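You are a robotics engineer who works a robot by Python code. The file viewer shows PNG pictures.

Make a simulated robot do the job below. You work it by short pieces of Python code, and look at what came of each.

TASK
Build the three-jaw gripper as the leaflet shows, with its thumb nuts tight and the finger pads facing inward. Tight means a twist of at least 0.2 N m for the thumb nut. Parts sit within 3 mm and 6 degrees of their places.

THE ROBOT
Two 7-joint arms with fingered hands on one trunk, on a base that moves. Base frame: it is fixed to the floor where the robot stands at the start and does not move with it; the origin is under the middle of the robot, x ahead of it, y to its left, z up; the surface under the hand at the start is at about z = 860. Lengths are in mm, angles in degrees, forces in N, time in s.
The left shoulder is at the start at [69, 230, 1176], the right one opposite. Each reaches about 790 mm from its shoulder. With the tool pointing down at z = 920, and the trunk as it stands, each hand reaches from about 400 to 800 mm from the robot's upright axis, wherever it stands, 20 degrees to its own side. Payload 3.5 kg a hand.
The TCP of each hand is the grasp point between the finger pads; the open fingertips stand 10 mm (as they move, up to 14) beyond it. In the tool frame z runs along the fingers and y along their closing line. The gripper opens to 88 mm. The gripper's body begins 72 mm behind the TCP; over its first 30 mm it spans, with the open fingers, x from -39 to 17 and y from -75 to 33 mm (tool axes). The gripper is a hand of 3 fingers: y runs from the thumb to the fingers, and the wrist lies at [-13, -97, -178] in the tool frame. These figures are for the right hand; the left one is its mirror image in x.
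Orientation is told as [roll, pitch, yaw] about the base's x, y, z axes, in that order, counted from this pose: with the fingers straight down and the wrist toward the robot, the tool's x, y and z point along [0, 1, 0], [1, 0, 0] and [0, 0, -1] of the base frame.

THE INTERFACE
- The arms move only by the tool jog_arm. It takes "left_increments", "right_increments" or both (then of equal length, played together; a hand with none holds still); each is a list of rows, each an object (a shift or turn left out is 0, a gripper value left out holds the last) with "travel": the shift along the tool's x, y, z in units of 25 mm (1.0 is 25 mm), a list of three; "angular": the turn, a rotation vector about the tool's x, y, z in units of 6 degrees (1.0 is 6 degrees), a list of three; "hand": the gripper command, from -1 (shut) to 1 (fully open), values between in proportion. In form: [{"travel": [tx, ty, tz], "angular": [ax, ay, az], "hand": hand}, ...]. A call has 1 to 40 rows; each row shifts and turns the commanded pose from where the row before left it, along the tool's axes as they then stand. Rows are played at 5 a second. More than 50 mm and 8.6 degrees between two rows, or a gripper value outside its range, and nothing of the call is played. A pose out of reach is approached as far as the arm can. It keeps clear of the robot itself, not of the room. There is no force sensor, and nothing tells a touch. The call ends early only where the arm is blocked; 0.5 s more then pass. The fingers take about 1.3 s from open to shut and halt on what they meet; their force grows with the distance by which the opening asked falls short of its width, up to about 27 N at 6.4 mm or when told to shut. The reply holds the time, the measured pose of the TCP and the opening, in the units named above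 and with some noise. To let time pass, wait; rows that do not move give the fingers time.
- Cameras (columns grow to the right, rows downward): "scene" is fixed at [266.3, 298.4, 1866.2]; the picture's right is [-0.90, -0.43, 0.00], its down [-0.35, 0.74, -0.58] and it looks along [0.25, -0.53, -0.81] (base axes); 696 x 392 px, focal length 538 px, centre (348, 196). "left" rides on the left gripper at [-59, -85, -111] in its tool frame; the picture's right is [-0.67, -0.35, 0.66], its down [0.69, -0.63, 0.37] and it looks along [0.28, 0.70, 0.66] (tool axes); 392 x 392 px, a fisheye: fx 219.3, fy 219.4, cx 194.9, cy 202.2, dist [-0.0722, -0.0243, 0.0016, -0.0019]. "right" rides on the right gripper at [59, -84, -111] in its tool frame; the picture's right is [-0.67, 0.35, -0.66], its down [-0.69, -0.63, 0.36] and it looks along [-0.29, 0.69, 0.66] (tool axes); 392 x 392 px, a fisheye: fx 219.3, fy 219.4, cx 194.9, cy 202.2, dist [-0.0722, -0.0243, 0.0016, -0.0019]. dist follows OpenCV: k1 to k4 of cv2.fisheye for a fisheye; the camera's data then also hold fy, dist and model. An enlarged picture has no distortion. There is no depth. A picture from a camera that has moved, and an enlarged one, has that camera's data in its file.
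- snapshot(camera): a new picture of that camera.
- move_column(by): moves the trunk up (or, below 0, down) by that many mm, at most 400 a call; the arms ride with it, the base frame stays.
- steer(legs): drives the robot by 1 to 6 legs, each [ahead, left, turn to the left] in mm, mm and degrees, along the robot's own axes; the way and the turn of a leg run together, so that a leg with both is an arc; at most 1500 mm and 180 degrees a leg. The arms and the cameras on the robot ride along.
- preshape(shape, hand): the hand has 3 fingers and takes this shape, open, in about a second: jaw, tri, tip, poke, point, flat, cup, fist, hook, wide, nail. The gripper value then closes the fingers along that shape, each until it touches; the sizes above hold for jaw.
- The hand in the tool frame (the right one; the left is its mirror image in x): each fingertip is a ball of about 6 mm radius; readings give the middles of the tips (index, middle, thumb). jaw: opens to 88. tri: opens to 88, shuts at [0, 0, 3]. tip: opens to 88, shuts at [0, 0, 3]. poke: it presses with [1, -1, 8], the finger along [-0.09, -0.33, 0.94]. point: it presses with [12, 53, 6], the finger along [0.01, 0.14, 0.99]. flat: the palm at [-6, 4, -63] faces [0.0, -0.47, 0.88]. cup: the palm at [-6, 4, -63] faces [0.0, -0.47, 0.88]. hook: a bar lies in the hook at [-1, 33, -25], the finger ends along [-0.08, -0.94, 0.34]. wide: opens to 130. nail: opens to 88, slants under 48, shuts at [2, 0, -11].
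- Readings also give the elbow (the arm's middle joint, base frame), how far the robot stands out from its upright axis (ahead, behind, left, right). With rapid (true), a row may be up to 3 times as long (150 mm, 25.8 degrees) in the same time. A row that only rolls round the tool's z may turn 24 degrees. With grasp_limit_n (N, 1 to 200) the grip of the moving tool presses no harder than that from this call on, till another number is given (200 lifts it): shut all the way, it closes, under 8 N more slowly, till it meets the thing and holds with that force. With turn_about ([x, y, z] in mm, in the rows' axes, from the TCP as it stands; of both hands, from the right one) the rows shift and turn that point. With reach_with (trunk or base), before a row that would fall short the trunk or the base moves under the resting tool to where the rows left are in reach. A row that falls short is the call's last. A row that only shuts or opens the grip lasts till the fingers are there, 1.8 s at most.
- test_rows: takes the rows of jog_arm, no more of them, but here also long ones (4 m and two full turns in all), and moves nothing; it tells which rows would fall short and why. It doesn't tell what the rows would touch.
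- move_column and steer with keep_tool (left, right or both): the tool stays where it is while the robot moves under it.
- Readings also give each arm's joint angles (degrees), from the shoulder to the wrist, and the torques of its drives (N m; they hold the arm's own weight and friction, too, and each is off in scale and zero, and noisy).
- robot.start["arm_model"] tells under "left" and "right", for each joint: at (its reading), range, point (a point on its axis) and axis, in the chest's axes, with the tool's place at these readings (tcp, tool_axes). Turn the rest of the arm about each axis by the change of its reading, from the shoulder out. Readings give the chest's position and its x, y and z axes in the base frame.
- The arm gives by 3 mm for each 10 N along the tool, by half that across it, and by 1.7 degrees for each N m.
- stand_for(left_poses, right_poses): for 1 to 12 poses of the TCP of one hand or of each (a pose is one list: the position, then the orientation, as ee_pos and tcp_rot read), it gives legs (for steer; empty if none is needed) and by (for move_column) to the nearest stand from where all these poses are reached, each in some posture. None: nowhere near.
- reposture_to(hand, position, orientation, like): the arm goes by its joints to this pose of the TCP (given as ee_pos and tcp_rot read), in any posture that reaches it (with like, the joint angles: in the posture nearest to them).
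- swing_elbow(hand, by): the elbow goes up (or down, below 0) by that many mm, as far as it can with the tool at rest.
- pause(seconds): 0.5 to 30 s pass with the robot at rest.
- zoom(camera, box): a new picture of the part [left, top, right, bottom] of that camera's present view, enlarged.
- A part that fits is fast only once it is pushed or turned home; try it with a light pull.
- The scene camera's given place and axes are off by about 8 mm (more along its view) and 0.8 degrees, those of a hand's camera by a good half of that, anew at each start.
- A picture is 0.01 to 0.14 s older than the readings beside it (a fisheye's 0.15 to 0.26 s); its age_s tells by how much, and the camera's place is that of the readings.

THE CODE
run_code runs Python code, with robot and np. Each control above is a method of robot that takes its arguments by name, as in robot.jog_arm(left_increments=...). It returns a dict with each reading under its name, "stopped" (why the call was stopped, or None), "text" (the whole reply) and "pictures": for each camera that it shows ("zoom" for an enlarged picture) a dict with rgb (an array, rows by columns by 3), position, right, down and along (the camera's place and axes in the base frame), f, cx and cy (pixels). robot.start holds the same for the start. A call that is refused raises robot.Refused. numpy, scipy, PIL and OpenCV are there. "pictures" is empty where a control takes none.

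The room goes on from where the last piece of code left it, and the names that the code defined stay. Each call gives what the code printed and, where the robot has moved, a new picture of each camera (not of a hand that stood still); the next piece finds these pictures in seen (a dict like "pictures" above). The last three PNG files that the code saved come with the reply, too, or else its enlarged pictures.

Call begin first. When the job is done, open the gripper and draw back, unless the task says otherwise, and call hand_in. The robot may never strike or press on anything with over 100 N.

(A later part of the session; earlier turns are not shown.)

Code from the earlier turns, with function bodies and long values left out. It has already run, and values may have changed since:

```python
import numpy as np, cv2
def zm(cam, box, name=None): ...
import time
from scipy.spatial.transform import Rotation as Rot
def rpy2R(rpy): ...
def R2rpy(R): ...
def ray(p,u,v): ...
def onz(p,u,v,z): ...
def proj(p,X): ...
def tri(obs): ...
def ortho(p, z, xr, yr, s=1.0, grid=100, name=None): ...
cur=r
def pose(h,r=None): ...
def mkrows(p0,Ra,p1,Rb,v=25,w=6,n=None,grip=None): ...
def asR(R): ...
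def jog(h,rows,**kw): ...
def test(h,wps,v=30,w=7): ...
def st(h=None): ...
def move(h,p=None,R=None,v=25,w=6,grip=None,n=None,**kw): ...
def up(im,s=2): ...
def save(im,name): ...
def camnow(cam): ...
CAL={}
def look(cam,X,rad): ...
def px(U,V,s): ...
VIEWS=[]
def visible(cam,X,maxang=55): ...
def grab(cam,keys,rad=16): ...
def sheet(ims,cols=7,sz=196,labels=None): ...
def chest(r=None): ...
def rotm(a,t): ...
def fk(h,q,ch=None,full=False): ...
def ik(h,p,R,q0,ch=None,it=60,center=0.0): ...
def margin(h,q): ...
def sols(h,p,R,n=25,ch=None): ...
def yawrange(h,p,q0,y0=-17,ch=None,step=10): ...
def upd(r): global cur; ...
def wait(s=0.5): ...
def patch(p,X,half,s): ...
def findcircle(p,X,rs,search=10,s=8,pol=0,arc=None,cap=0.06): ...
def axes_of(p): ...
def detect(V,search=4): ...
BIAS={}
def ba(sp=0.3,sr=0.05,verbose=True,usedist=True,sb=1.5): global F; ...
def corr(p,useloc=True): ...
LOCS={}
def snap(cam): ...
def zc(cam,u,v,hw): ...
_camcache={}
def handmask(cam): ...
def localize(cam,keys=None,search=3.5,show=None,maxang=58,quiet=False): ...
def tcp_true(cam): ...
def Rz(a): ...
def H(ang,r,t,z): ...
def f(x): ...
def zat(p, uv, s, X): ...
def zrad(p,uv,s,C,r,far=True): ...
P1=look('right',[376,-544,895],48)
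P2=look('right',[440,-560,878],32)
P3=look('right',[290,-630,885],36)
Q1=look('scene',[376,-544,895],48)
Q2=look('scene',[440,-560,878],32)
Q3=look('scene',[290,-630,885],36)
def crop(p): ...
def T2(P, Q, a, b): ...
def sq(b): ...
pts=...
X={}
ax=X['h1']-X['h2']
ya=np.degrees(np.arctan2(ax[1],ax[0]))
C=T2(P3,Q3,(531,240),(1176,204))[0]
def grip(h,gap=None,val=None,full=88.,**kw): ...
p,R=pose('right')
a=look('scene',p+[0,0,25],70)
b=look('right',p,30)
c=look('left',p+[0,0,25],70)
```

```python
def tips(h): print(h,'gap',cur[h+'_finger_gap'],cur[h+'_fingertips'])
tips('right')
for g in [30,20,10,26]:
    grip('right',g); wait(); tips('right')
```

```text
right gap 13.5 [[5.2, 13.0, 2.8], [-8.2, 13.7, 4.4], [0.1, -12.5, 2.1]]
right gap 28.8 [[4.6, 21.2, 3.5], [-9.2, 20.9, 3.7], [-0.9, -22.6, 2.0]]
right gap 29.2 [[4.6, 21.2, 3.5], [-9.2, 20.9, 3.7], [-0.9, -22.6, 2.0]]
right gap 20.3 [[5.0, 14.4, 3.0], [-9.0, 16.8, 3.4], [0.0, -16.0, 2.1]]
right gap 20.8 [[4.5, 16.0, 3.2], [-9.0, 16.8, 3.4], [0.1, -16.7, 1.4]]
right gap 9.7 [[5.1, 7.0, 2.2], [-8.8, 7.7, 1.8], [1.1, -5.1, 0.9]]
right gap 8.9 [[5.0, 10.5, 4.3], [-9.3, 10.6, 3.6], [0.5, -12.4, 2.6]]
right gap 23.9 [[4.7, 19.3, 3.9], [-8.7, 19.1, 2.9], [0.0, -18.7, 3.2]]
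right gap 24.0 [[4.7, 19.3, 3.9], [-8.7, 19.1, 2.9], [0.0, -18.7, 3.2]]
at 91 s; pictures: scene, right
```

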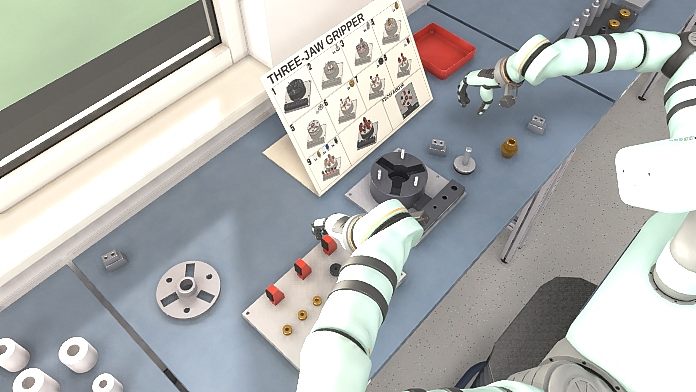

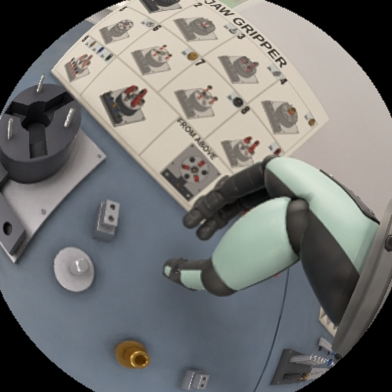

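```python
def goto(h,p,R,loc=False,v=25,w=6,tol=0.35,it=2,**kw):
    # p: wanted TCP in the map frame
    R=asR(R); p=np.array(p,float)
    for i in range(it):
        p0,Ra=tcp_true(h); pm,Rm=pose(h)
        if i>0 and np.linalg.norm(p-p0)<tol and np.degrees(Rot.from_matrix(Ra.T@R).magnitude())<0.25: break
        r=jog(h,mkrows(p0,Ra,p,R,v,w),**kw)
        if r.get('stopped'): break
        if loc: wait(); localize(h,quiet=True)
    p0,Ra=tcp_true(h); print(h,'at',p0,R2rpy(Ra),'err',p0-p,'q',cur[h+'_joint angles'])
def tcp_for(X,R,off): return np.array(X,float)-asR(R)@np.array(off,float)
grip('right',40)
rod=np.array([375.9,-544.0,920.5]); yaw=5
goto('right',tcp_for(rod+[0,0,40],yaw,[-2,1,3]),yaw,it=1)
goto('right',tcp_for(rod,yaw,[-2,1,3]),yaw,loc=True,v=12)
b=look('right',rod,30); a=look('scene',rod,45)
save(np.hstack([up(crop(a)),up(b['rgb'])]),'a.png')
```

```text
right gap 38.0 [[5.8, 25.2, 3.3], [-9.2, 26.3, 2.1], [0.0, -25.5, 2.5]]
right at [ 373.5 -541.7  965.1] [-0.  -0.1  5.3] err [-1.23  0.39  1.6 ] q [62.9, 83.5, -55.5, 124.5, 83.4, -65.1, 60.1]
right at [ 374.69 -545.43  923.51] [0.09 0.09 4.82] err [-0.04 -3.34  0.01] q [58.0, 80.7, -57.0, 122.8, 75.5, -61.7, 60.7]
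at 97 s; pictures: scene, right, a.png
```

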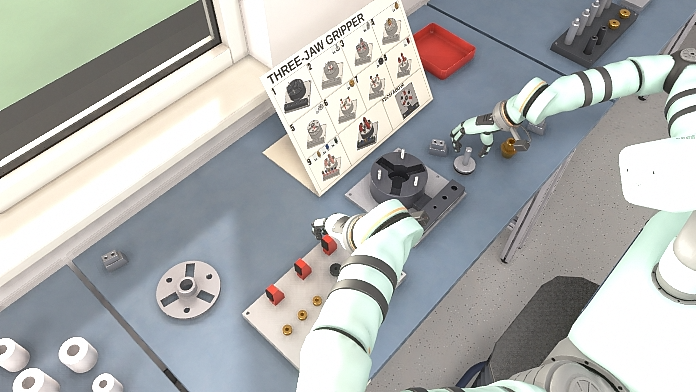

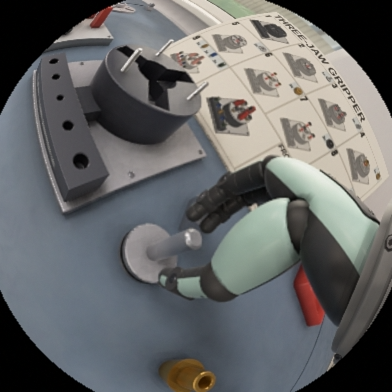

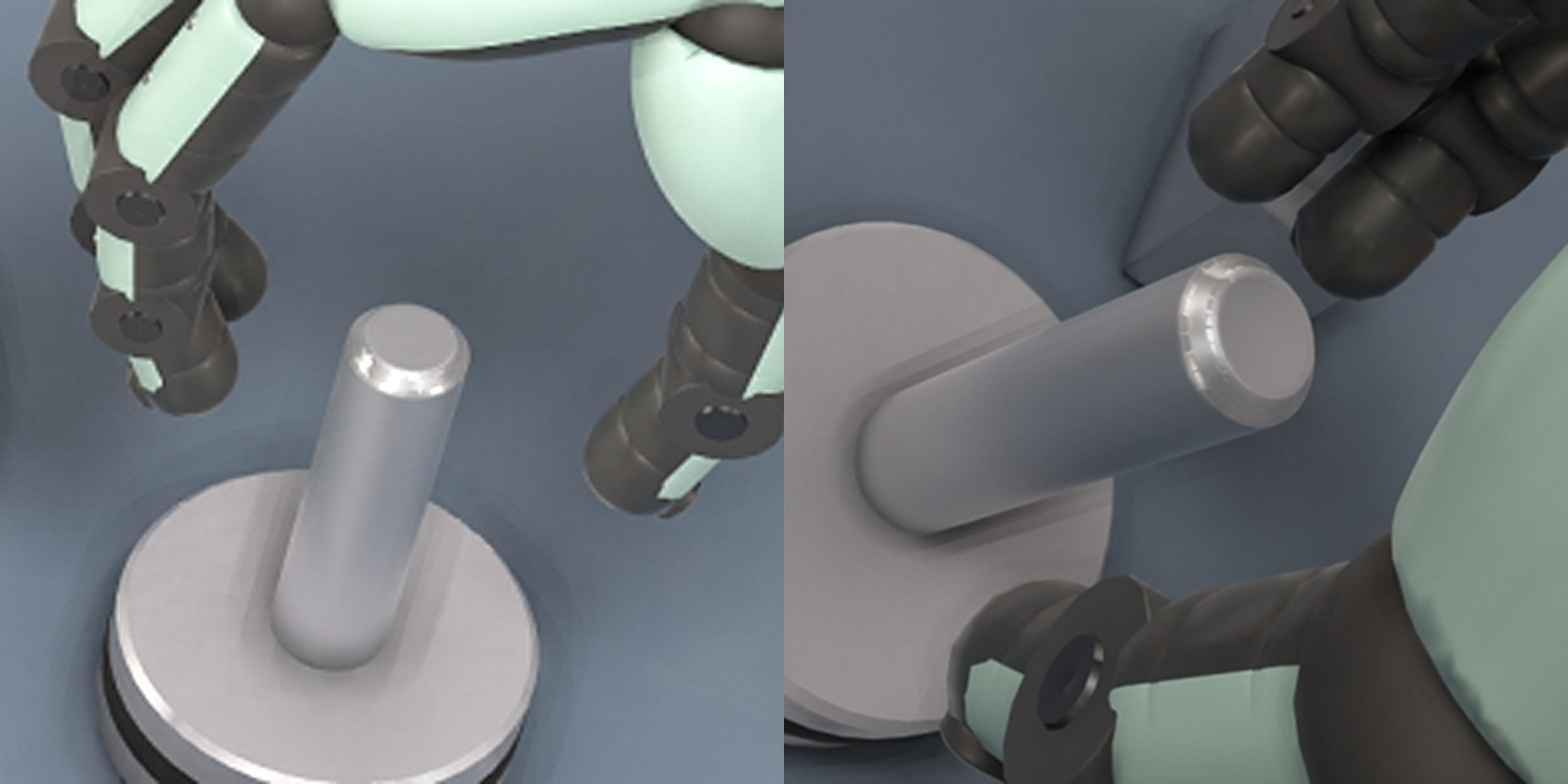

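```python
print(pose('right')[0],LOCS[('right',cur['time_s'])])
for i in range(3):
    wait(); st('right')
localize('right',show='b.png'); print(tcp_true('right')[0])
tgt=tcp_for(rod,yaw,[-2,1,3])
p0,Ra=tcp_true('right'); jog('right',mkrows(p0,Ra,tgt,asR(yaw))); st('right')
for i in range(3):
    wait(); st('right')
localize('right'); print(tcp_true('right')[0]-tgt)
```

```text
[ 374.9 -544.4  923.1] [-0.   -0.    0.   -0.24 -1.04  0.38]
right [374.9, -544.3, 923.1] [0.1, 0.1, 4.8] gap 38.3 q [58.0, 80.7, -57.0, 122.8, 75.5, -61.7, 60.7] elb [38.2, -719.3, 1145.9] chest [-0.9, -179.7, 1152.7]
right [374.9, -544.3, 923.1] [0.1, 0.1, 4.8] gap 38.3 q [58.0, 80.7, -57.0, 122.8, 75.5, -61.7, 60.7] elb [38.2, -719.3, 1145.9] chest [-0.9, -179.7, 1152.7]
right [374.9, -544.3, 923.1] [0.1, 0.1, 4.8] gap 38.3 q [58.0, 80.7, -57.0, 122.8, 75.5, -61.7, 60.7] elb [38.2, -719.3, 1145.9] chest [-0.9, -179.7, 1152.7]
loc right ['FR', 'NR', 'm1', 'm2', 'm3', 'm4', 'm5', 'sC'] rot [-0.01 -0.01  0.02] shift [-0.25 -1.07  0.44] res 0.22
[ 374.68 -545.35  923.56]
right [374.6, -541.5, 924.5] [-0.4, 0.0, 5.3] gap 38.3 q [58.2, 80.3, -57.1, 123.3, 75.1, -62.3, 61.1] elb [39.7, -719.0, 1143.6] chest [-0.9, -179.6, 1152.7]
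right [374.6, -541.8, 924.5] [-0.4, 0.0, 5.3] gap 38.3 q [58.2, 80.3, -57.1, 123.2, 75.1, -62.3, 61.0] elb [39.7, -719.0, 1143.6] chest [-0.9, -179.7, 1152.8]
right [374.6, -541.9, 924.5] [-0.4, 0.0, 5.3] gap 38.3 q [58.2, 80.3, -57.1, 123.2, 75.1, -62.3, 61.0] elb [39.7, -719.0, 1143.6] chest [-0.9, -179.7, 1152.7]
right [374.7, -541.9, 924.5] [-0.4, 0.0, 5.3] gap 38.3 q [58.2, 80.3, -57.1, 123.2, 75.1, -62.3, 61.0] elb [39.7, -719.0, 1143.6] chest [-0.9, -179.7, 1152.7]
loc right ['FR', 'NR', 'm1', 'm2', 'm3', 'm4', 'm5', 'sC'] rot [ 0.03  0.06 -0.03] shift [-1.56  0.39  0.  ] res 0.23
[-1.72  0.59  0.9 ]
at 100 s; pictures: scene, right, b.png
```

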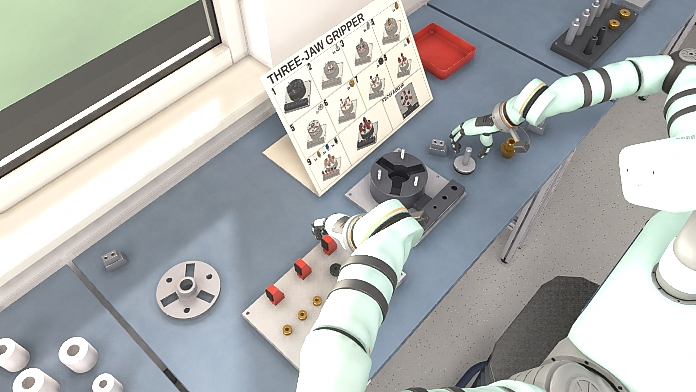

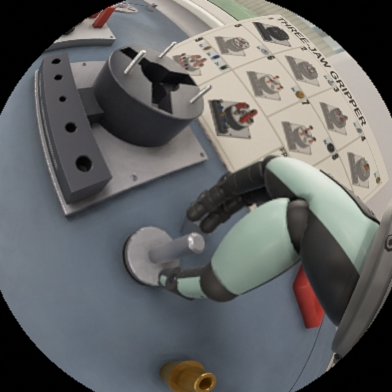

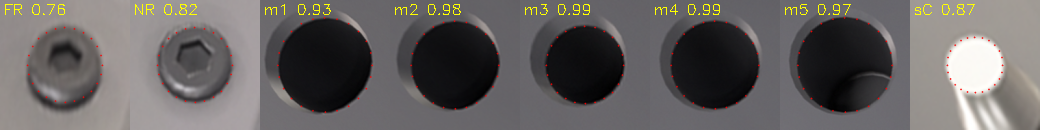

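```python
def step(h,d,n=1,rot=None,**kw):
    p0,Ra=pose(h); Rb=Ra if rot is None else Rot.from_rotvec(np.radians(rot)).as_matrix()@Ra
    return jog(h,mkrows(p0,Ra,p0+np.array(d,float),Rb,n=n),**kw)
t0=time.time()
prev=tcp_true('right')[0]; prevm=pose('right')[0]
for d in [(0,0,0),(1,0,0),(1,0,0),(1,0,0),(-1,0,0),(-1,0,0),(0,-1,0),(0,-1,0),(0,-1,0),(0,1,0),(0,1,0),(0,0,-1),(0,0,-1),(0,0,1),(0,0,1)]:
    step('right',d); wait(); localize('right',keys=['FR','NR','m3','m4','m5','sC'],quiet=True); p,R=tcp_true('right'); pm=pose('right')[0]
    print(d,'true',p-prev,'read',pm-prevm,'rpy',R2rpy(R),'pos',p-tgt,cur['right_joint angles']); prev=p; prevm=pm
print(time.time()-t0); save(camnow('right')['rgb'],'a.png')
```

```text
(0, 0, 0) true [-0.14 -0.04  0.05] read [-0.1  0.   0. ] rpy [-0.34  0.06  5.28] pos [-1.87  0.55  0.95] [58.2, 80.3, -57.1, 123.2, 75.1, -62.3, 61.0]
(1, 0, 0) true [ 3.46  0.39 -1.7 ] read [ 2.  -0.1 -1.2] rpy [-0.34  0.04  5.33] pos [ 1.59  0.93 -0.75] [58.3, 80.0, -57.1, 122.8, 75.1, -62.4, 60.9]
(1, 0, 0) true [ 1.13 -0.31  1.91] read [0.5 0.3 0.4] rpy [-0.35  0.01  5.34] pos [2.72 0.62 1.16] [58.4, 79.9, -57.1, 122.8, 75.2, -62.5, 60.9]
(1, 0, 0) true [-0.   -0.01  0.  ] read [0. 0. 0.] rpy [-0.35  0.01  5.33] pos [2.71 0.62 1.16] [58.4, 79.9, -57.1, 122.8, 75.2, -62.5, 60.9]
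(-1, 0, 0) true [ 0.    0.01 -0.01] read [0. 0. 0.] rpy [-0.35  0.01  5.33] pos [2.71 0.62 1.15] [58.4, 79.9, -57.1, 122.8, 75.2, -62.5, 60.9]
(-1, 0, 0) true [-1.75 -1.84 -0.54] read [-0.6 -0.3 -0.4] rpy [-0.4   0.02  5.32] pos [ 0.96 -1.22  0.61] [58.3, 80.1, -57.1, 123.0, 75.1, -62.3, 60.9]
(0, -1, 0) true [ 0.98  0.26 -1.13] read [ 0.5 -0.7 -0.6] rpy [-0.37  0.02  5.36] pos [ 1.94 -0.96 -0.51] [58.3, 80.2, -57.1, 122.7, 75.3, -62.1, 60.5]
(0, -1, 0) true [ 0.03  0.04 -0.03] read [0. 0. 0.] rpy [-0.37  0.03  5.35] pos [ 1.97 -0.92 -0.55] [58.3, 80.2, -57.1, 122.7, 75.3, -62.1, 60.5]
(0, -1, 0) true [-1.22 -1.17  1.58] read [-1.  -1.2  0.4] rpy [-0.39 -0.01  5.37] pos [ 0.75 -2.1   1.03] [58.0, 80.5, -57.0, 122.7, 75.3, -61.8, 60.2]
(0, 1, 0) true [ 1.08  2.71 -0.85] read [ 0.9  1.4 -0.4] rpy [-0.35  0.01  5.32] pos [1.83 0.61 0.19] [58.1, 80.1, -57.1, 122.7, 75.1, -62.1, 60.5]
(0, 1, 0) true [-1.49 -0.17 -0.95] read [-1.7  1.3 -0.6] rpy [-0.4  -0.    5.32] pos [ 0.34  0.44 -0.76] [58.3, 79.9, -57.1, 123.0, 74.9, -62.5, 61.1]
(0, 0, -1) true [ 2.53  0.79 -0.51] read [ 3.  -0.4  0.4] rpy [-0.34  0.05  5.32] pos [ 2.87  1.23 -1.27] [58.2, 79.8, -57.1, 122.8, 74.8, -62.3, 60.9]
(0, 0, -1) true [-1.43 -0.48 -0.97] read [-1.6 -0.1 -1.1] rpy [-0.38  0.03  5.29] pos [ 1.44  0.75 -2.24] [58.0, 79.8, -57.1, 122.8, 74.7, -62.2, 60.9]
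(0, 0, 1) true [-0.4  -0.13  0.45] read [-0.4 -0.2  0.4] rpy [-0.38  0.04  5.29] pos [ 1.05  0.61 -1.79] [58.0, 80.0, -57.1, 122.9, 74.8, -62.2, 60.9]
(0, 0, 1) true [-2.47 -0.19  0.95] read [-1.4 -0.2  0.5] rpy [-0.38  0.02  5.31] pos [-1.42  0.43 -0.84] [58.0, 80.1, -57.1, 123.0, 74.8, -62.2, 60.9]
65.92124080657959
at 114 s; pictures: scene, a.png
```

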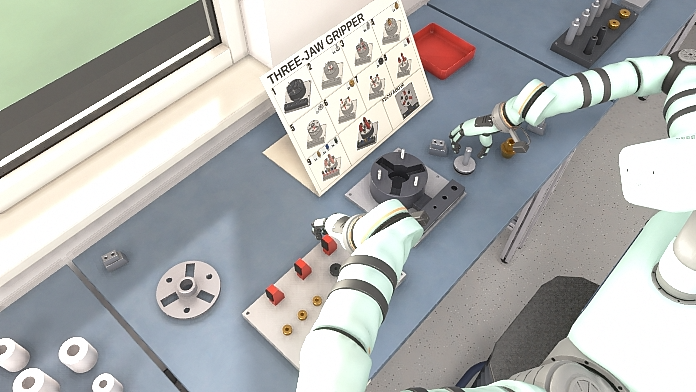

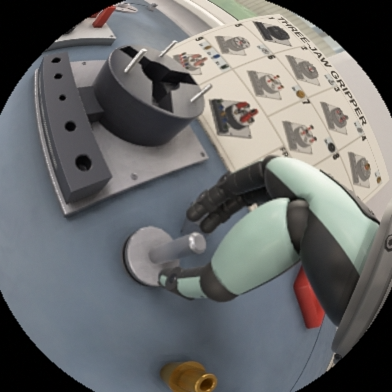

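```python
for cam in ['right','left']:
    A=[];B=[]
    for (c_,t),p in _camcache.items():
        if c_==cam:
            pp,RR=p['tcp']; A.append(RR.T@(np.array(p['position'])-pp)); B.append(RR.T@axes_of(p))
    for V in VIEWS:
        if V['cam']==cam:
            p=V['full'];pp,RR=p['tcp']; A.append(RR.T@(np.array(p['position'])-pp)); B.append(RR.T@axes_of(p))
    A=np.array(A); Rm=Rot.from_matrix(B); print(cam,len(A),A.mean(0),A.std(0),np.degrees((Rm.mean().inv()*Rm).as_rotvec()).std(0))
    if cam=='right': print(A[:22])
```

```text
right 32 [  58.56  -85.79 -111.53] [0.82 0.88 0.72] [0.06 0.07 0.06]
[[  58.06  -84.55 -111.41]
 [  57.87  -84.55 -111.41]
 [  57.63  -86.59 -111.75]
 [  59.38  -85.94 -111.65]
 [  59.38  -85.94 -111.65]
 [  58.48  -84.49 -111.01]
 [  58.47  -84.39 -111.01]
 [  58.32  -86.01 -112.21]
 [  59.06  -86.34 -110.82]
 [  59.06  -86.34 -110.82]
 [  59.06  -86.34 -110.82]
 [  60.13  -86.04 -111.02]
 [  58.66  -86.48 -112.31]
 [  58.66  -86.48 -112.31]
 [  58.33  -86.01 -110.31]
 [  57.34  -86.2  -110.8 ]
 [  59.12  -84.93 -112.12]
 [  58.35  -87.41 -111.01]
 [  58.14  -86.23 -111.71]
 [  58.14  -86.23 -111.71]
 [  58.23  -83.91 -111.41]
 [  56.74  -85.89 -110.35]]
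left 11 [ -59.8   -82.97 -110.83] [1.13 0.82 1.07] [0.09 0.05 0.04]
at 114 s; pictures: none, as the robot has not moved
```

```python
HE={}
for cam in ['right','left']:
    ps=[p for (c_,t),p in _camcache.items() if c_==cam]+[V['full'] for V in VIEWS if V['cam']==cam]
    seen_=set();A=[];y=[];B=[]
    for p in ps:
        pp,RR=p['tcp']; key=tuple(np.round(pp,0))
        if key in seen_: continue
        seen_.add(key); A.append(np.c_[RR,np.eye(3)]); y.append(np.array(p['position'])-pp); B.append(RR.T@axes_of(p))
    A=np.vstack(A);y=np.concatenate(y); t0_=np.array([59,-84,-111.]) if cam=='right' else np.array([-59,-85,-111.])
    x=np.linalg.lstsq(np.vstack([A/0.7,np.c_[np.eye(3),np.zeros((3,3))]/0.3]),np.r_[y/0.7,t0_/0.3],rcond=None)[0]
    print(cam,x,np.std(A@x-y)); x2=np.linalg.lstsq(A,y,rcond=None)[0]; print(x2,np.std(A@x2-y))
    HE[cam]=(x[:3],Rot.from_matrix(B).mean().as_matrix())
def tcp_from(raw):
    cam=raw['cam']; M=axes_of(raw); R=M@HE[cam][1].T; p=np.array(raw['position'])-R@HE[cam][0]
    lc=LOCS.get((cam,raw['t']))
    if lc is None: return p+BIAS.get(cam,0),R
    o=np.array(raw['position'])+M@CAL[cam][3:]; Q=Rot.from_rotvec(lc[:3]).as_matrix()
    return o+lc[3:]+Q@(p-o),Q@R
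def tcp_true(cam): return tcp_from(camnow(cam))
ds=[None,None,None,(0,0,0),(1,0,0),(1,0,0),(1,0,0),(-1,0,0),(-1,0,0),(0,-1,0),(0,-1,0),(0,-1,0),(0,1,0),(0,1,0),(0,0,-1),(0,0,-1),(0,0,1),(0,0,1)]
ks=sorted([k for k in LOCS if k[0]=='right'],key=lambda k:k[1])[-18:]
prev=None
for k,d in zip(ks,ds):
    p,R=tcp_from(_camcache[k]); print(k[1],d,p-tgt,None if prev is None else p-prev,LOCS[k][3:]); prev=p
```

```text
right [  58.8   -84.41 -111.05   -1.41   -0.36    0.55] 0.811511835911716
[  58.55  -84.94 -111.43   -0.95   -0.08    0.18] 0.7985767494409209
left [ -59.24  -84.91 -110.95    1.48   -1.69   -0.09] 0.8758068936838299
[ -59.76  -84.71 -110.55    1.63   -1.24    0.29] 0.8588280766103965
96.5 None [-1.76 -3.11  0.59] None [-0.24 -1.04  0.38]
98.0 None [-1.76 -2.99  0.62] [-0.    0.12  0.04] [-0.25 -1.07  0.44]
100.0 None [-1.58  0.3   0.99] [0.17 3.29 0.37] [-1.56  0.39  0.  ]
100.8 (0, 0, 0) [-1.63  0.27  1.04] [-0.04 -0.03  0.05] [-1.61  0.29  0.08]
101.8 (1, 0, 0) [0.12 0.16 0.54] [ 1.75 -0.11 -0.5 ] [-0.22  0.69 -0.44]
102.8 (1, 0, 0) [0.71 0.5  0.96] [0.59 0.34 0.42] [0.34 0.09 1.02]
103.5 (1, 0, 0) [0.71 0.49 0.97] [-0.   -0.01  0.  ] [0.34 0.09 1.02]
104.3 (-1, 0, 0) [0.72 0.5  0.96] [ 0.01  0.01 -0.  ] [0.34 0.09 1.01]
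105.5 (-1, 0, 0) [-0.7   0.05  0.6 ] [-1.42 -0.44 -0.36] [-0.79 -1.34  0.84]
106.6 (0, -1, 0) [-0.07 -1.42  0.85] [ 0.63 -1.48  0.25] [-0.33 -0.49  0.35]
107.3 (0, -1, 0) [-0.03 -1.36  0.8 ] [ 0.04  0.06 -0.04] [-0.29 -0.45  0.32]
108.3 (0, -1, 0) [-0.92 -2.88  0.27] [-0.89 -1.52 -0.53] [-0.6  -0.41  1.43]
109.3 (0, 1, 0) [ 0.1  -1.13 -0.06] [ 1.02  1.75 -0.33] [-0.33  0.89  1.05]
110.3 (0, 1, 0) [-0.26  0.88  0.19] [-0.36  2.01  0.25] [-0.15 -0.47  0.64]
111.4 (0, 0, -1) [ 0.22  0.39 -1.02] [ 0.47 -0.49 -1.2 ] [-0.51  0.6  -0.13]
112.3 (0, 0, -1) [-0.16  0.14 -1.56] [-0.37 -0.25 -0.54] [-0.35  0.34 -0.07]
113.2 (0, 0, 1) [-0.55  0.01 -1.11] [-0.39 -0.12  0.45] [-0.34  0.41 -0.02]
114.0 (0, 0, 1) [-0.91 -0.04 -0.54] [-0.36 -0.06  0.57] [-1.47  0.37  0.41]
at 114 s; pictures: none, as the robot has not moved
```

```python
grip('right',val=-1,grasp_limit_n=18); wait(); tips('right')
b0=look('right',rod,30); a0=look('scene',rod-[0,0,20],55)
step('right',[0,0,24],n=4); wait(); tips('right')
b=look('right',rod+[0,0,24],30); a=look('scene',rod+[0,0,4],55)
save(np.hstack([up(crop(a0)),up(b0['rgb'])]),'a.png');save(np.hstack([up(crop(a)),up(b['rgb'])]),'b.png')
```

```text
right gap 6.0 [[5.0, 7.1, 3.1], [-9.6, 8.4, 4.1], [-0.6, -12.4, 3.5]]
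right gap 6.1 [[4.7, 3.8, 2.3], [-9.5, 11.0, 3.7], [-0.5, -8.4, 2.3]]
right gap 2.7 [[7.3, -1.4, 1.4], [-9.3, 12.9, 3.2], [0.7, -5.8, 0.4]]
at 118 s; pictures: scene, right, a.png, b.png
```

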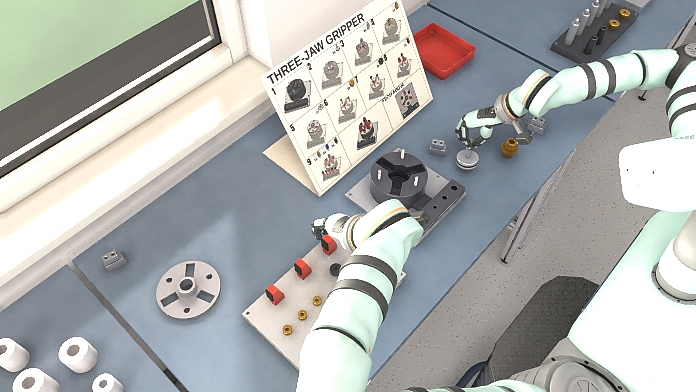

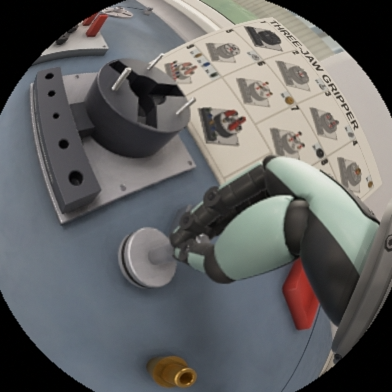

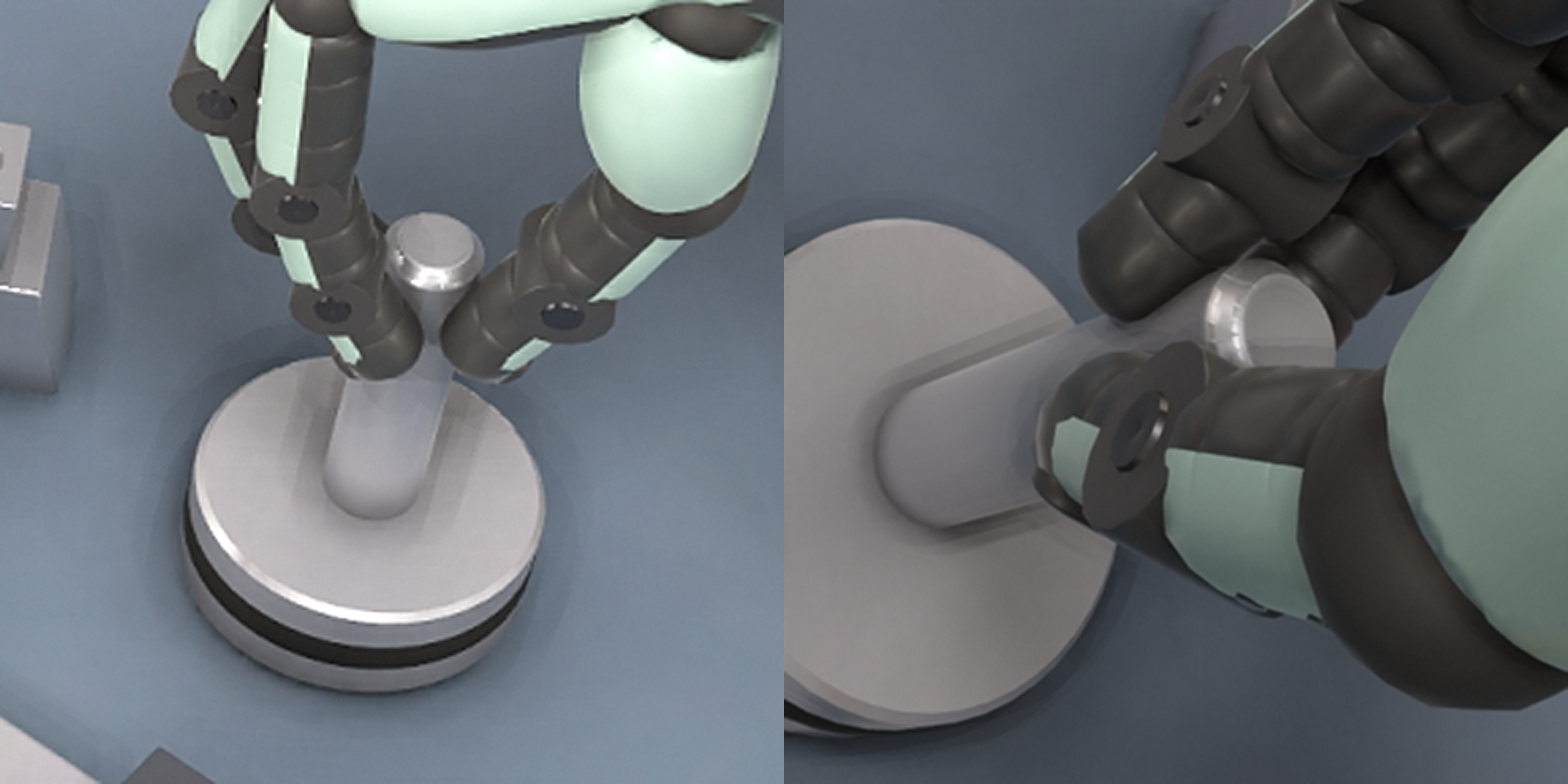

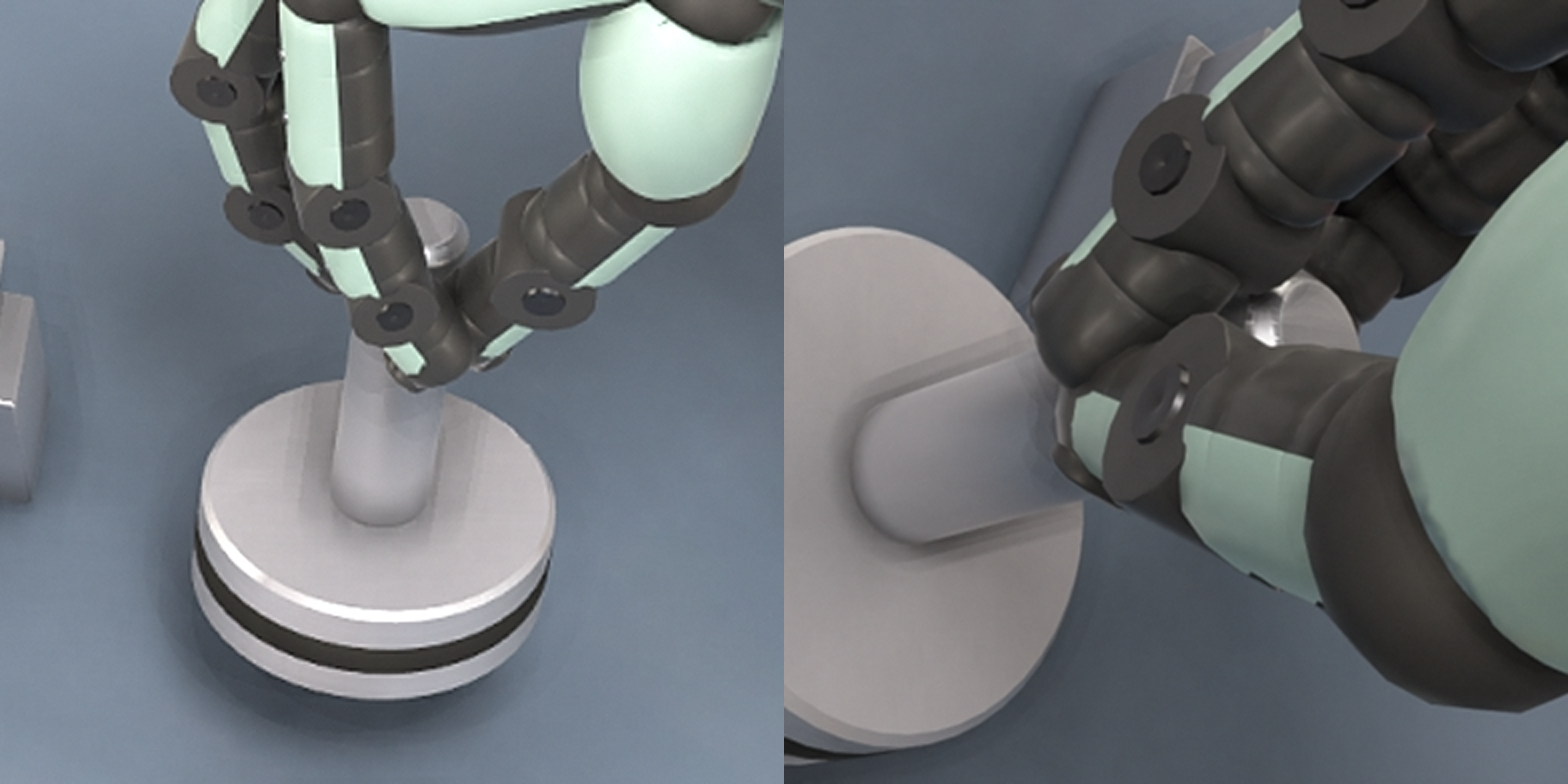

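```python
step('right',[0,0,-23],n=4); tips('right')
a0=look('scene',rod-[0,0,20],55)
grip('right',30); wait(); tips('right')
localize('right')
b=look('right',rod,30); a=look('scene',rod-[0,0,20],55)
save(np.hstack([up(crop(a0)),up(crop(a))]),'a.png');save(up(b['rgb']),'b.png')
d1=findcircle(b,[376,-544,930.5],[5.0],search=8); d2=findcircle(a,[376,-544,930.5],[5.0],search=8); print(d1['C'],d1['score'],d2['C'],d2['score'])
p,R=tcp_true('right'); print(p, R.T@(d1['C']-p))
```

```text
right gap 2.6 [[7.2, -2.8, 1.1], [-9.3, 12.9, 3.2], [-0.2, -6.3, 2.4]]
right gap 30.4 [[5.9, 19.7, 3.1], [-8.8, 21.2, 3.3], [-0.1, -22.3, 2.2]]
right gap 30.5 [[4.3, 20.4, 3.2], [-8.8, 21.2, 3.3], [-0.1, -22.3, 2.2]]
loc right ['FR', 'NR', 'm1', 'm2', 'm3', 'm4', 'm5', 'sC'] rot [-0.02 -0.02  0.02] shift [-0.75  0.09  0.84] res 0.22
[ 377.84 -547.38  930.5 ] 0.6085900068283081 [ 377.25 -547.19  930.5 ] 0.5382497310638428
[ 373.41 -541.81  925.31] [-5.99  3.89 -5.15]
at 121 s; pictures: scene, right, a.png, b.png
```

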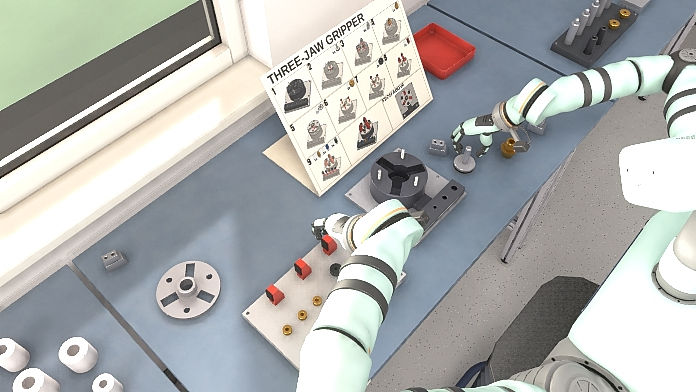

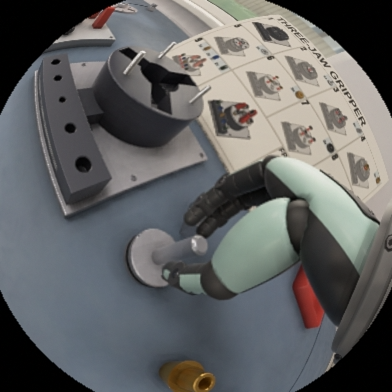

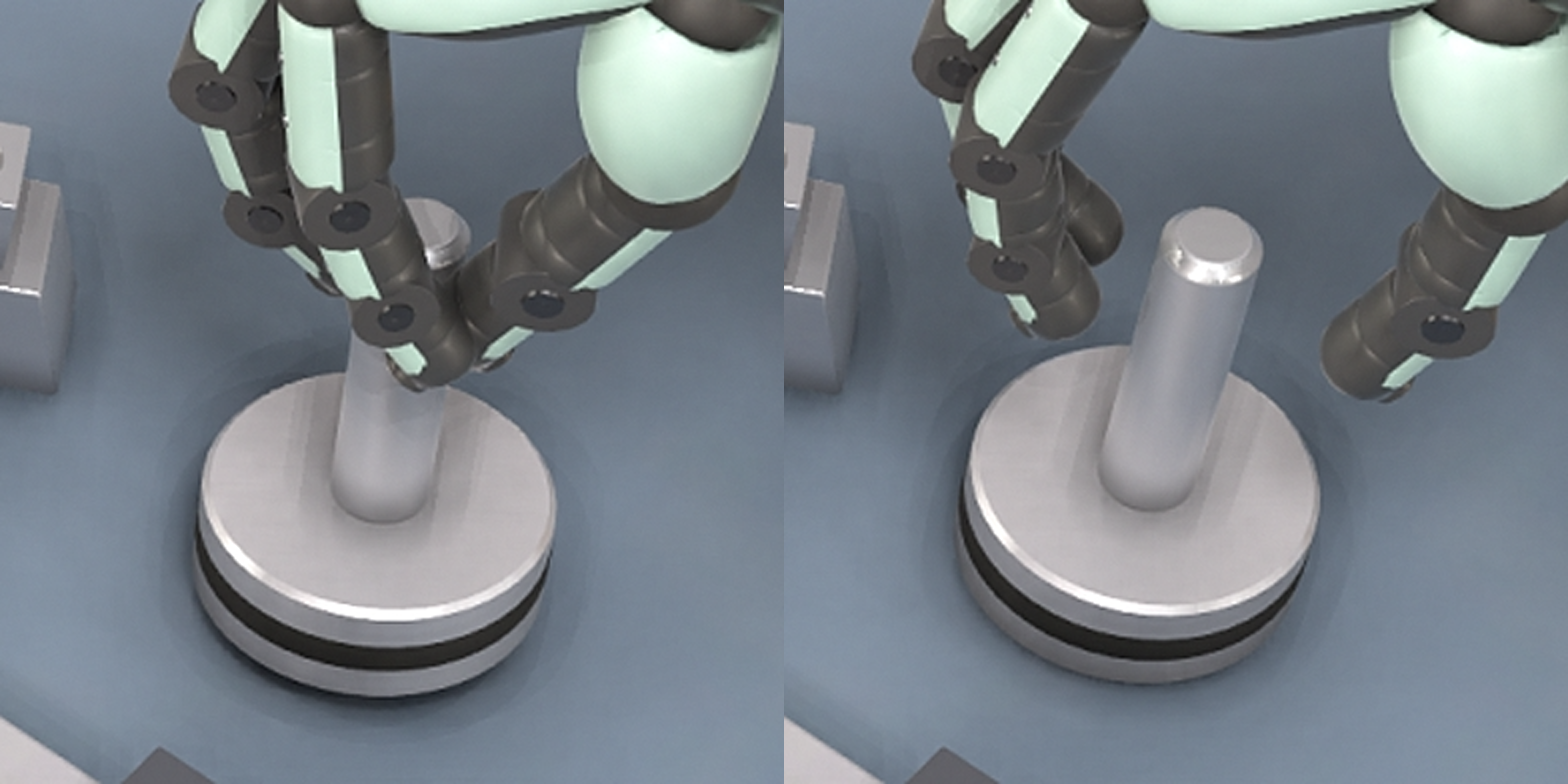

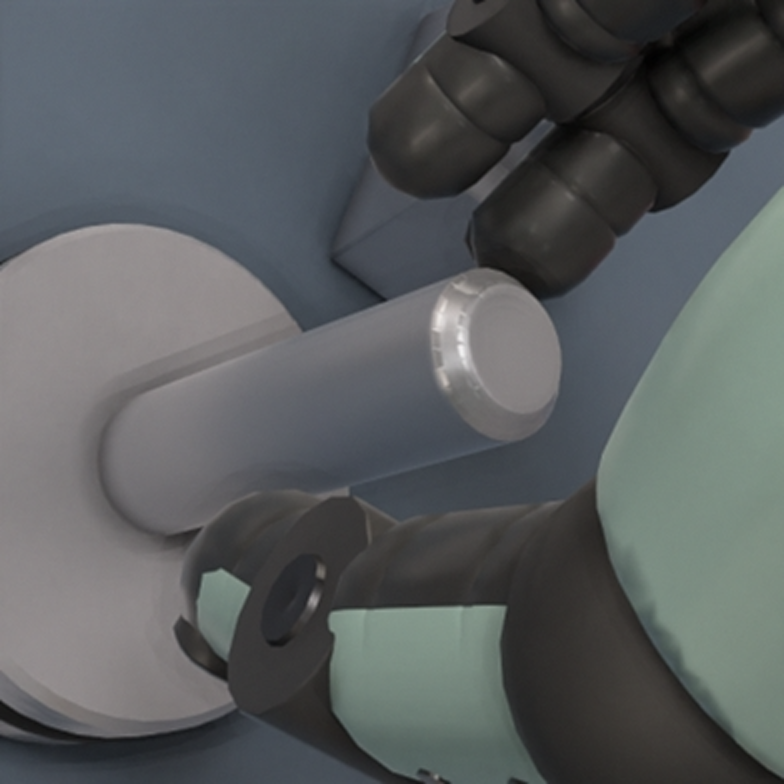

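```python
step('right',[0,0,70],n=4)
ims=[]
for sh in ['tri','tip','nail','jaw']:
    upd(robot.preshape(shape=sh,hand='right')); print(sh); tips('right')
    for g in [44,26,14]:
        upd(robot.jog_arm(right_increments=[{'hand':g/44-1}])); wait(); tips('right')
    p,R=tcp_true('right'); ims.append(np.vstack([crop(look('scene',p+[0,0,15],50)),look('right',p,30)['rgb']]))
save(np.hstack(ims),'a.png')
```

```text
tri
right gap 81.4 [[7.0, 48.1, 2.4], [-8.0, 48.9, 4.4], [-0.3, -49.1, 0.9]]
right gap 44.1 [[6.7, 28.7, 3.3], [-7.2, 28.4, 2.6], [-0.1, -29.8, 3.9]]
right gap 25.4 [[6.7, 18.8, 3.2], [-6.3, 18.6, 4.1], [-0.4, -19.9, 2.7]]
right gap 13.0 [[7.4, 12.7, 3.7], [-6.7, 13.6, 3.9], [0.5, -13.1, 1.9]]
tip
right gap 80.6 [[0.5, 46.9, 2.3], [-8.0, -3.5, -37.3], [-0.6, -49.1, 2.1]]
right gap 44.0 [[0.2, 27.9, 2.9], [-8.7, -3.1, -40.0], [-0.1, -28.5, 3.3]]
right gap 25.0 [[0.2, 17.9, 3.3], [-7.4, -3.6, -38.6], [-0.8, -20.3, 2.9]]
right gap 12.7 [[-0.7, 13.1, 4.2], [-7.1, -3.7, -38.6], [-0.1, -12.5, 2.5]]
nail
right gap 75.3 [[0.3, 47.8, 2.1], [-7.1, -3.7, -38.6], [0.2, -48.4, 2.1]]
right gap 44.3 [[-0.4, 27.4, -11.3], [-7.1, -3.7, -38.6], [0.0, -29.5, -11.5]]
right gap 26.6 [[0.6, 19.1, -9.8], [-7.1, -3.7, -38.6], [0.9, -20.3, -12.1]]
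right gap 13.9 [[2.2, 13.2, -10.2], [-6.9, -3.4, -39.7], [2.0, -13.6, -12.9]]
jaw
right gap 76.4 [[4.7, 49.6, 2.9], [-8.6, 42.7, 2.6], [0.8, -47.8, 1.6]]
right gap 43.3 [[5.5, 27.1, 3.4], [-9.8, 28.2, 3.0], [-0.2, -28.7, 1.9]]
right gap 26.0 [[4.3, 18.5, 2.5], [-9.4, 19.8, 3.8], [0.1, -20.0, 2.2]]
right gap 13.3 [[4.9, 13.6, 3.8], [-9.6, 12.6, 3.4], [-0.1, -13.7, 3.7]]
at 148 s; pictures: scene, right, a.png
```

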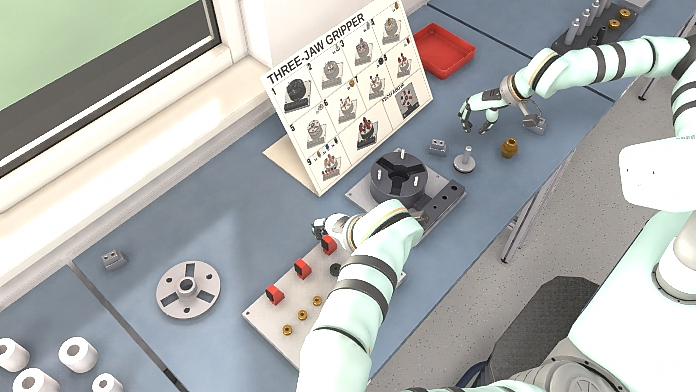

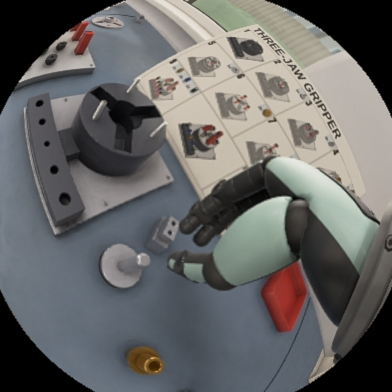

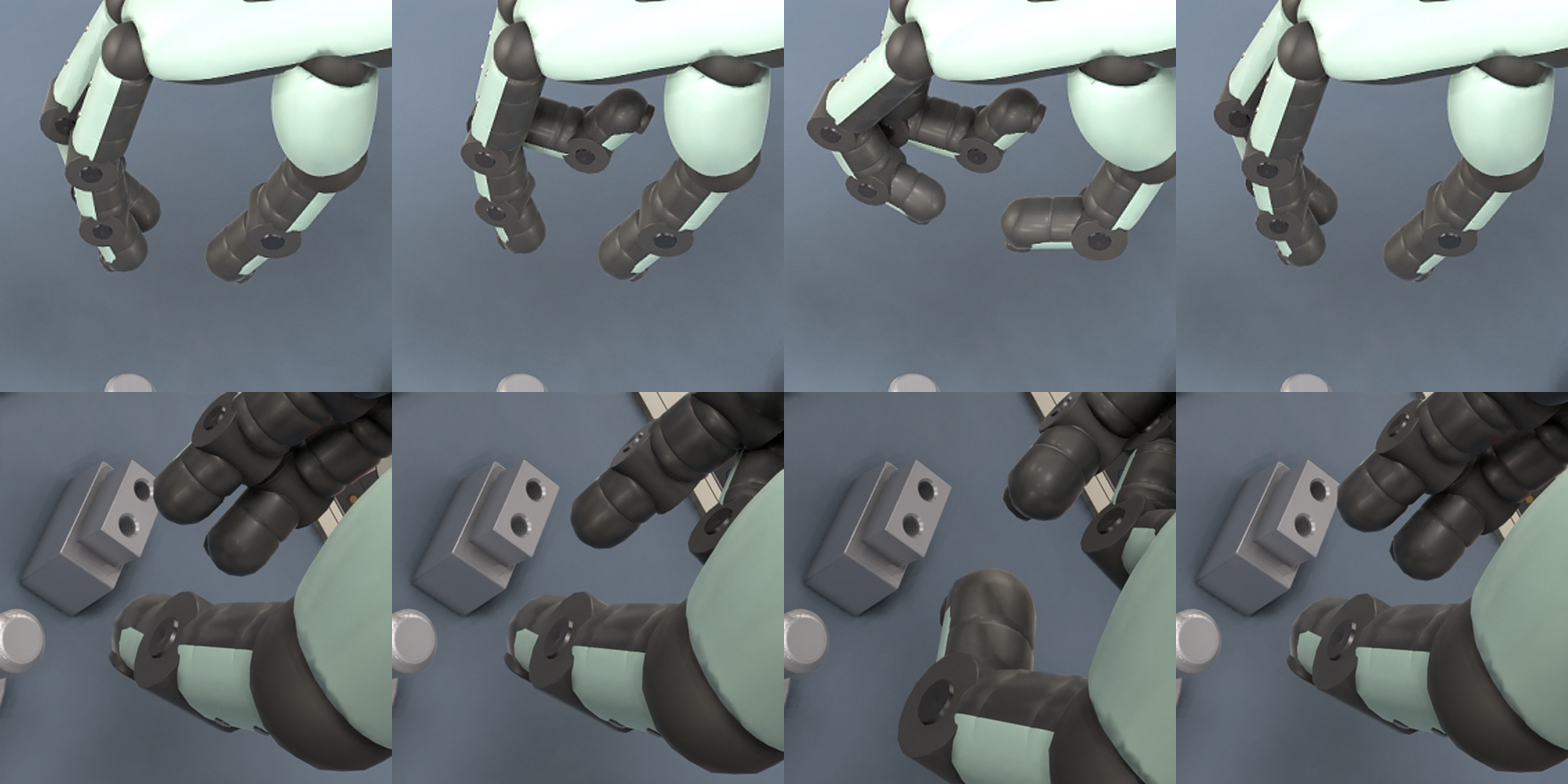

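```python
upd(robot.preshape(shape='tri',hand='right')); grip('right',26); wait(); tips('right'); localize('right')
def draw(im,p,pts,s=2,col=(255,0,0),off=(0,0),line=False,rad=1):
    uv=(proj(p,pts)+0.5)*s-0.5-np.array(off)
    if line: cv2.polylines(im,[np.round(uv*16).astype(np.int32)],False,col,1,cv2.LINE_AA,4)
    else:
        for u,v in uv: cv2.circle(im,(int(round(u*16)),int(round(v*16))),rad*16,col,-1,cv2.LINE_AA,4)
    return im
def sphere(p,C,r):
    d=C-p['position'];d/=np.linalg.norm(d);e1=np.cross(d,[0,0,1.]);e1/=np.linalg.norm(e1);e2=np.cross(d,e1);t=np.radians(np.arange(0,360,12))
    return C+r*(np.outer(np.cos(t),e1)+np.outer(np.sin(t),e2))
p,R=tcp_true('right'); ims=[]
TIP=np.array([[6.8,19,3.2],[-6.8,19,3.4],[0,-19.7,2.6]])
PP=[look('scene',p,33),look('right',p,27)]
for q in PP:
    im=up(q['rgb'],2)
    for t_ in TIP: draw(im,q,sphere(q,p+R@t_,6))
    ims.append(im)
save(np.hstack([ims[0][:,304:1088],ims[1]]),'a.png')
```

```text
right gap 24.7 [[6.2, 18.6, 2.7], [-7.2, 17.7, 3.8], [-0.2, -18.4, 2.0]]
right gap 24.7 [[7.3, 18.9, 3.8], [-7.1, 19.0, 2.7], [-0.3, -20.3, 2.5]]
loc right ['FR', 'NL', 'NR', 'm1', 'm2', 'm3', 'm4', 'm5', 'sA', 'sB', 'sC', 'TFR'] rot [ 0.   -0.    0.04] shift [-0.17 -0.12  1.39] res 0.11
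at 152 s; pictures: scene, right, a.png
```

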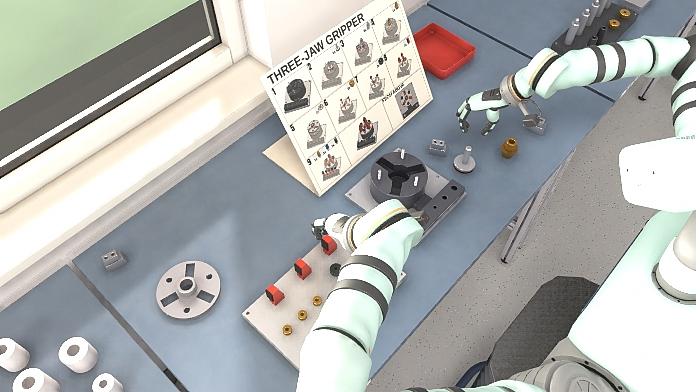

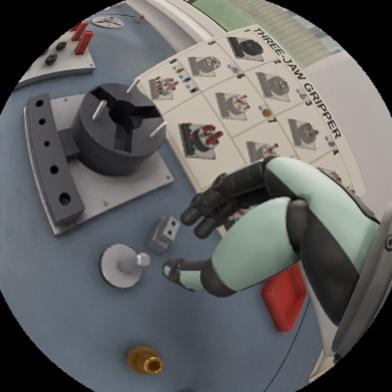

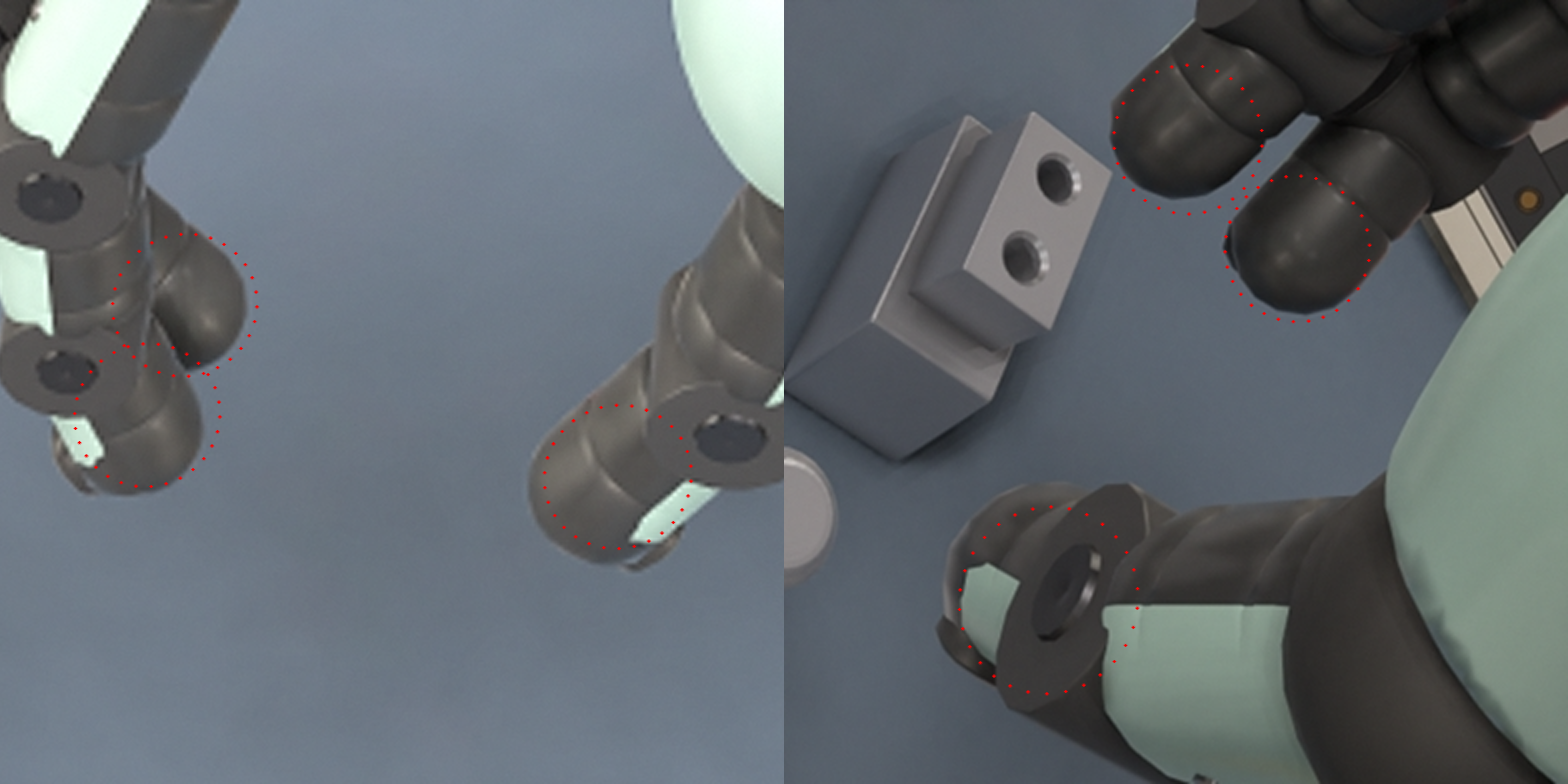

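```python
HE['right']=(np.array([58.8,-85.4,-111.2]),HE['right'][1])
def goto(h,p,R,loc=False,v=25,w=6,tol=0.6,it=2,keys=None,gain=0.8,**kw):
    R=asR(R); p=np.array(p,float)
    for i in range(it):
        p0,Ra=tcp_true(h)
        if i>0 and np.linalg.norm(p-p0)<tol and np.degrees(Rot.from_matrix(Ra.T@R).magnitude())<0.5: break
        g=1 if (i==0 or np.linalg.norm(p-p0)>3) else gain
        Rb=R if i==0 or np.degrees(Rot.from_matrix(Ra.T@R).magnitude())>0.5 else Ra
        r=jog(h,mkrows(p0,Ra,p0+g*(p-p0),Rb,v,w),**kw)
        if r.get('stopped'): break
        if loc: wait(); localize(h,keys=keys,quiet=True)
    p0,Ra=tcp_true(h); print(h,'at',p0,R2rpy(Ra),'err',p0-p,'q',cur[h+'_joint angles'])
rod=np.array([377.6,-547.3,920.5]); grip('right',32)
goto('right',tcp_for(rod+[0,0,25],yaw,[0,0.8,3]),yaw,it=1,loc=True)
goto('right',tcp_for(rod,yaw,[0,0.8,3]),yaw,loc=True,v=12,it=3)
grip('right',8,grasp_limit_n=12); wait(); tips('right'); wait(); tips('right')
b0=look('right',rod,30); a0=look('scene',rod-[0,0,20],55)
save(np.hstack([up(crop(a0)),up(b0['rgb'])]),'a.png')
```

```text
right gap 30.0 [[6.6, 22.2, 4.1], [-6.7, 22.4, 2.4], [-0.5, -21.8, 1.4]]
right at [ 375.14 -545.51  949.43] [ 0.18 -0.04  4.97] err [-1.66  1.86  0.93] q [60.4, 82.3, -55.4, 123.3, 80.8, -63.7, 59.6]
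right at [ 377.2  -547.33  923.56] [0.19 0.03 5.  ] err [0.4  0.04 0.06] q [57.4, 80.3, -56.2, 121.8, 75.9, -61.4, 59.4]
right gap 11.3 [[7.6, 8.8, 2.9], [-7.1, 10.2, 2.0], [0.5, -10.1, 1.9]]
right gap 10.0 [[9.2, 7.7, 3.3], [-7.1, 10.2, 2.0], [-0.2, -10.4, 1.7]]
right gap 9.5 [[7.2, 9.0, 3.0], [-7.1, 10.2, 2.0], [-0.2, -10.4, 1.7]]
at 159 s; pictures: scene, right, a.png
```

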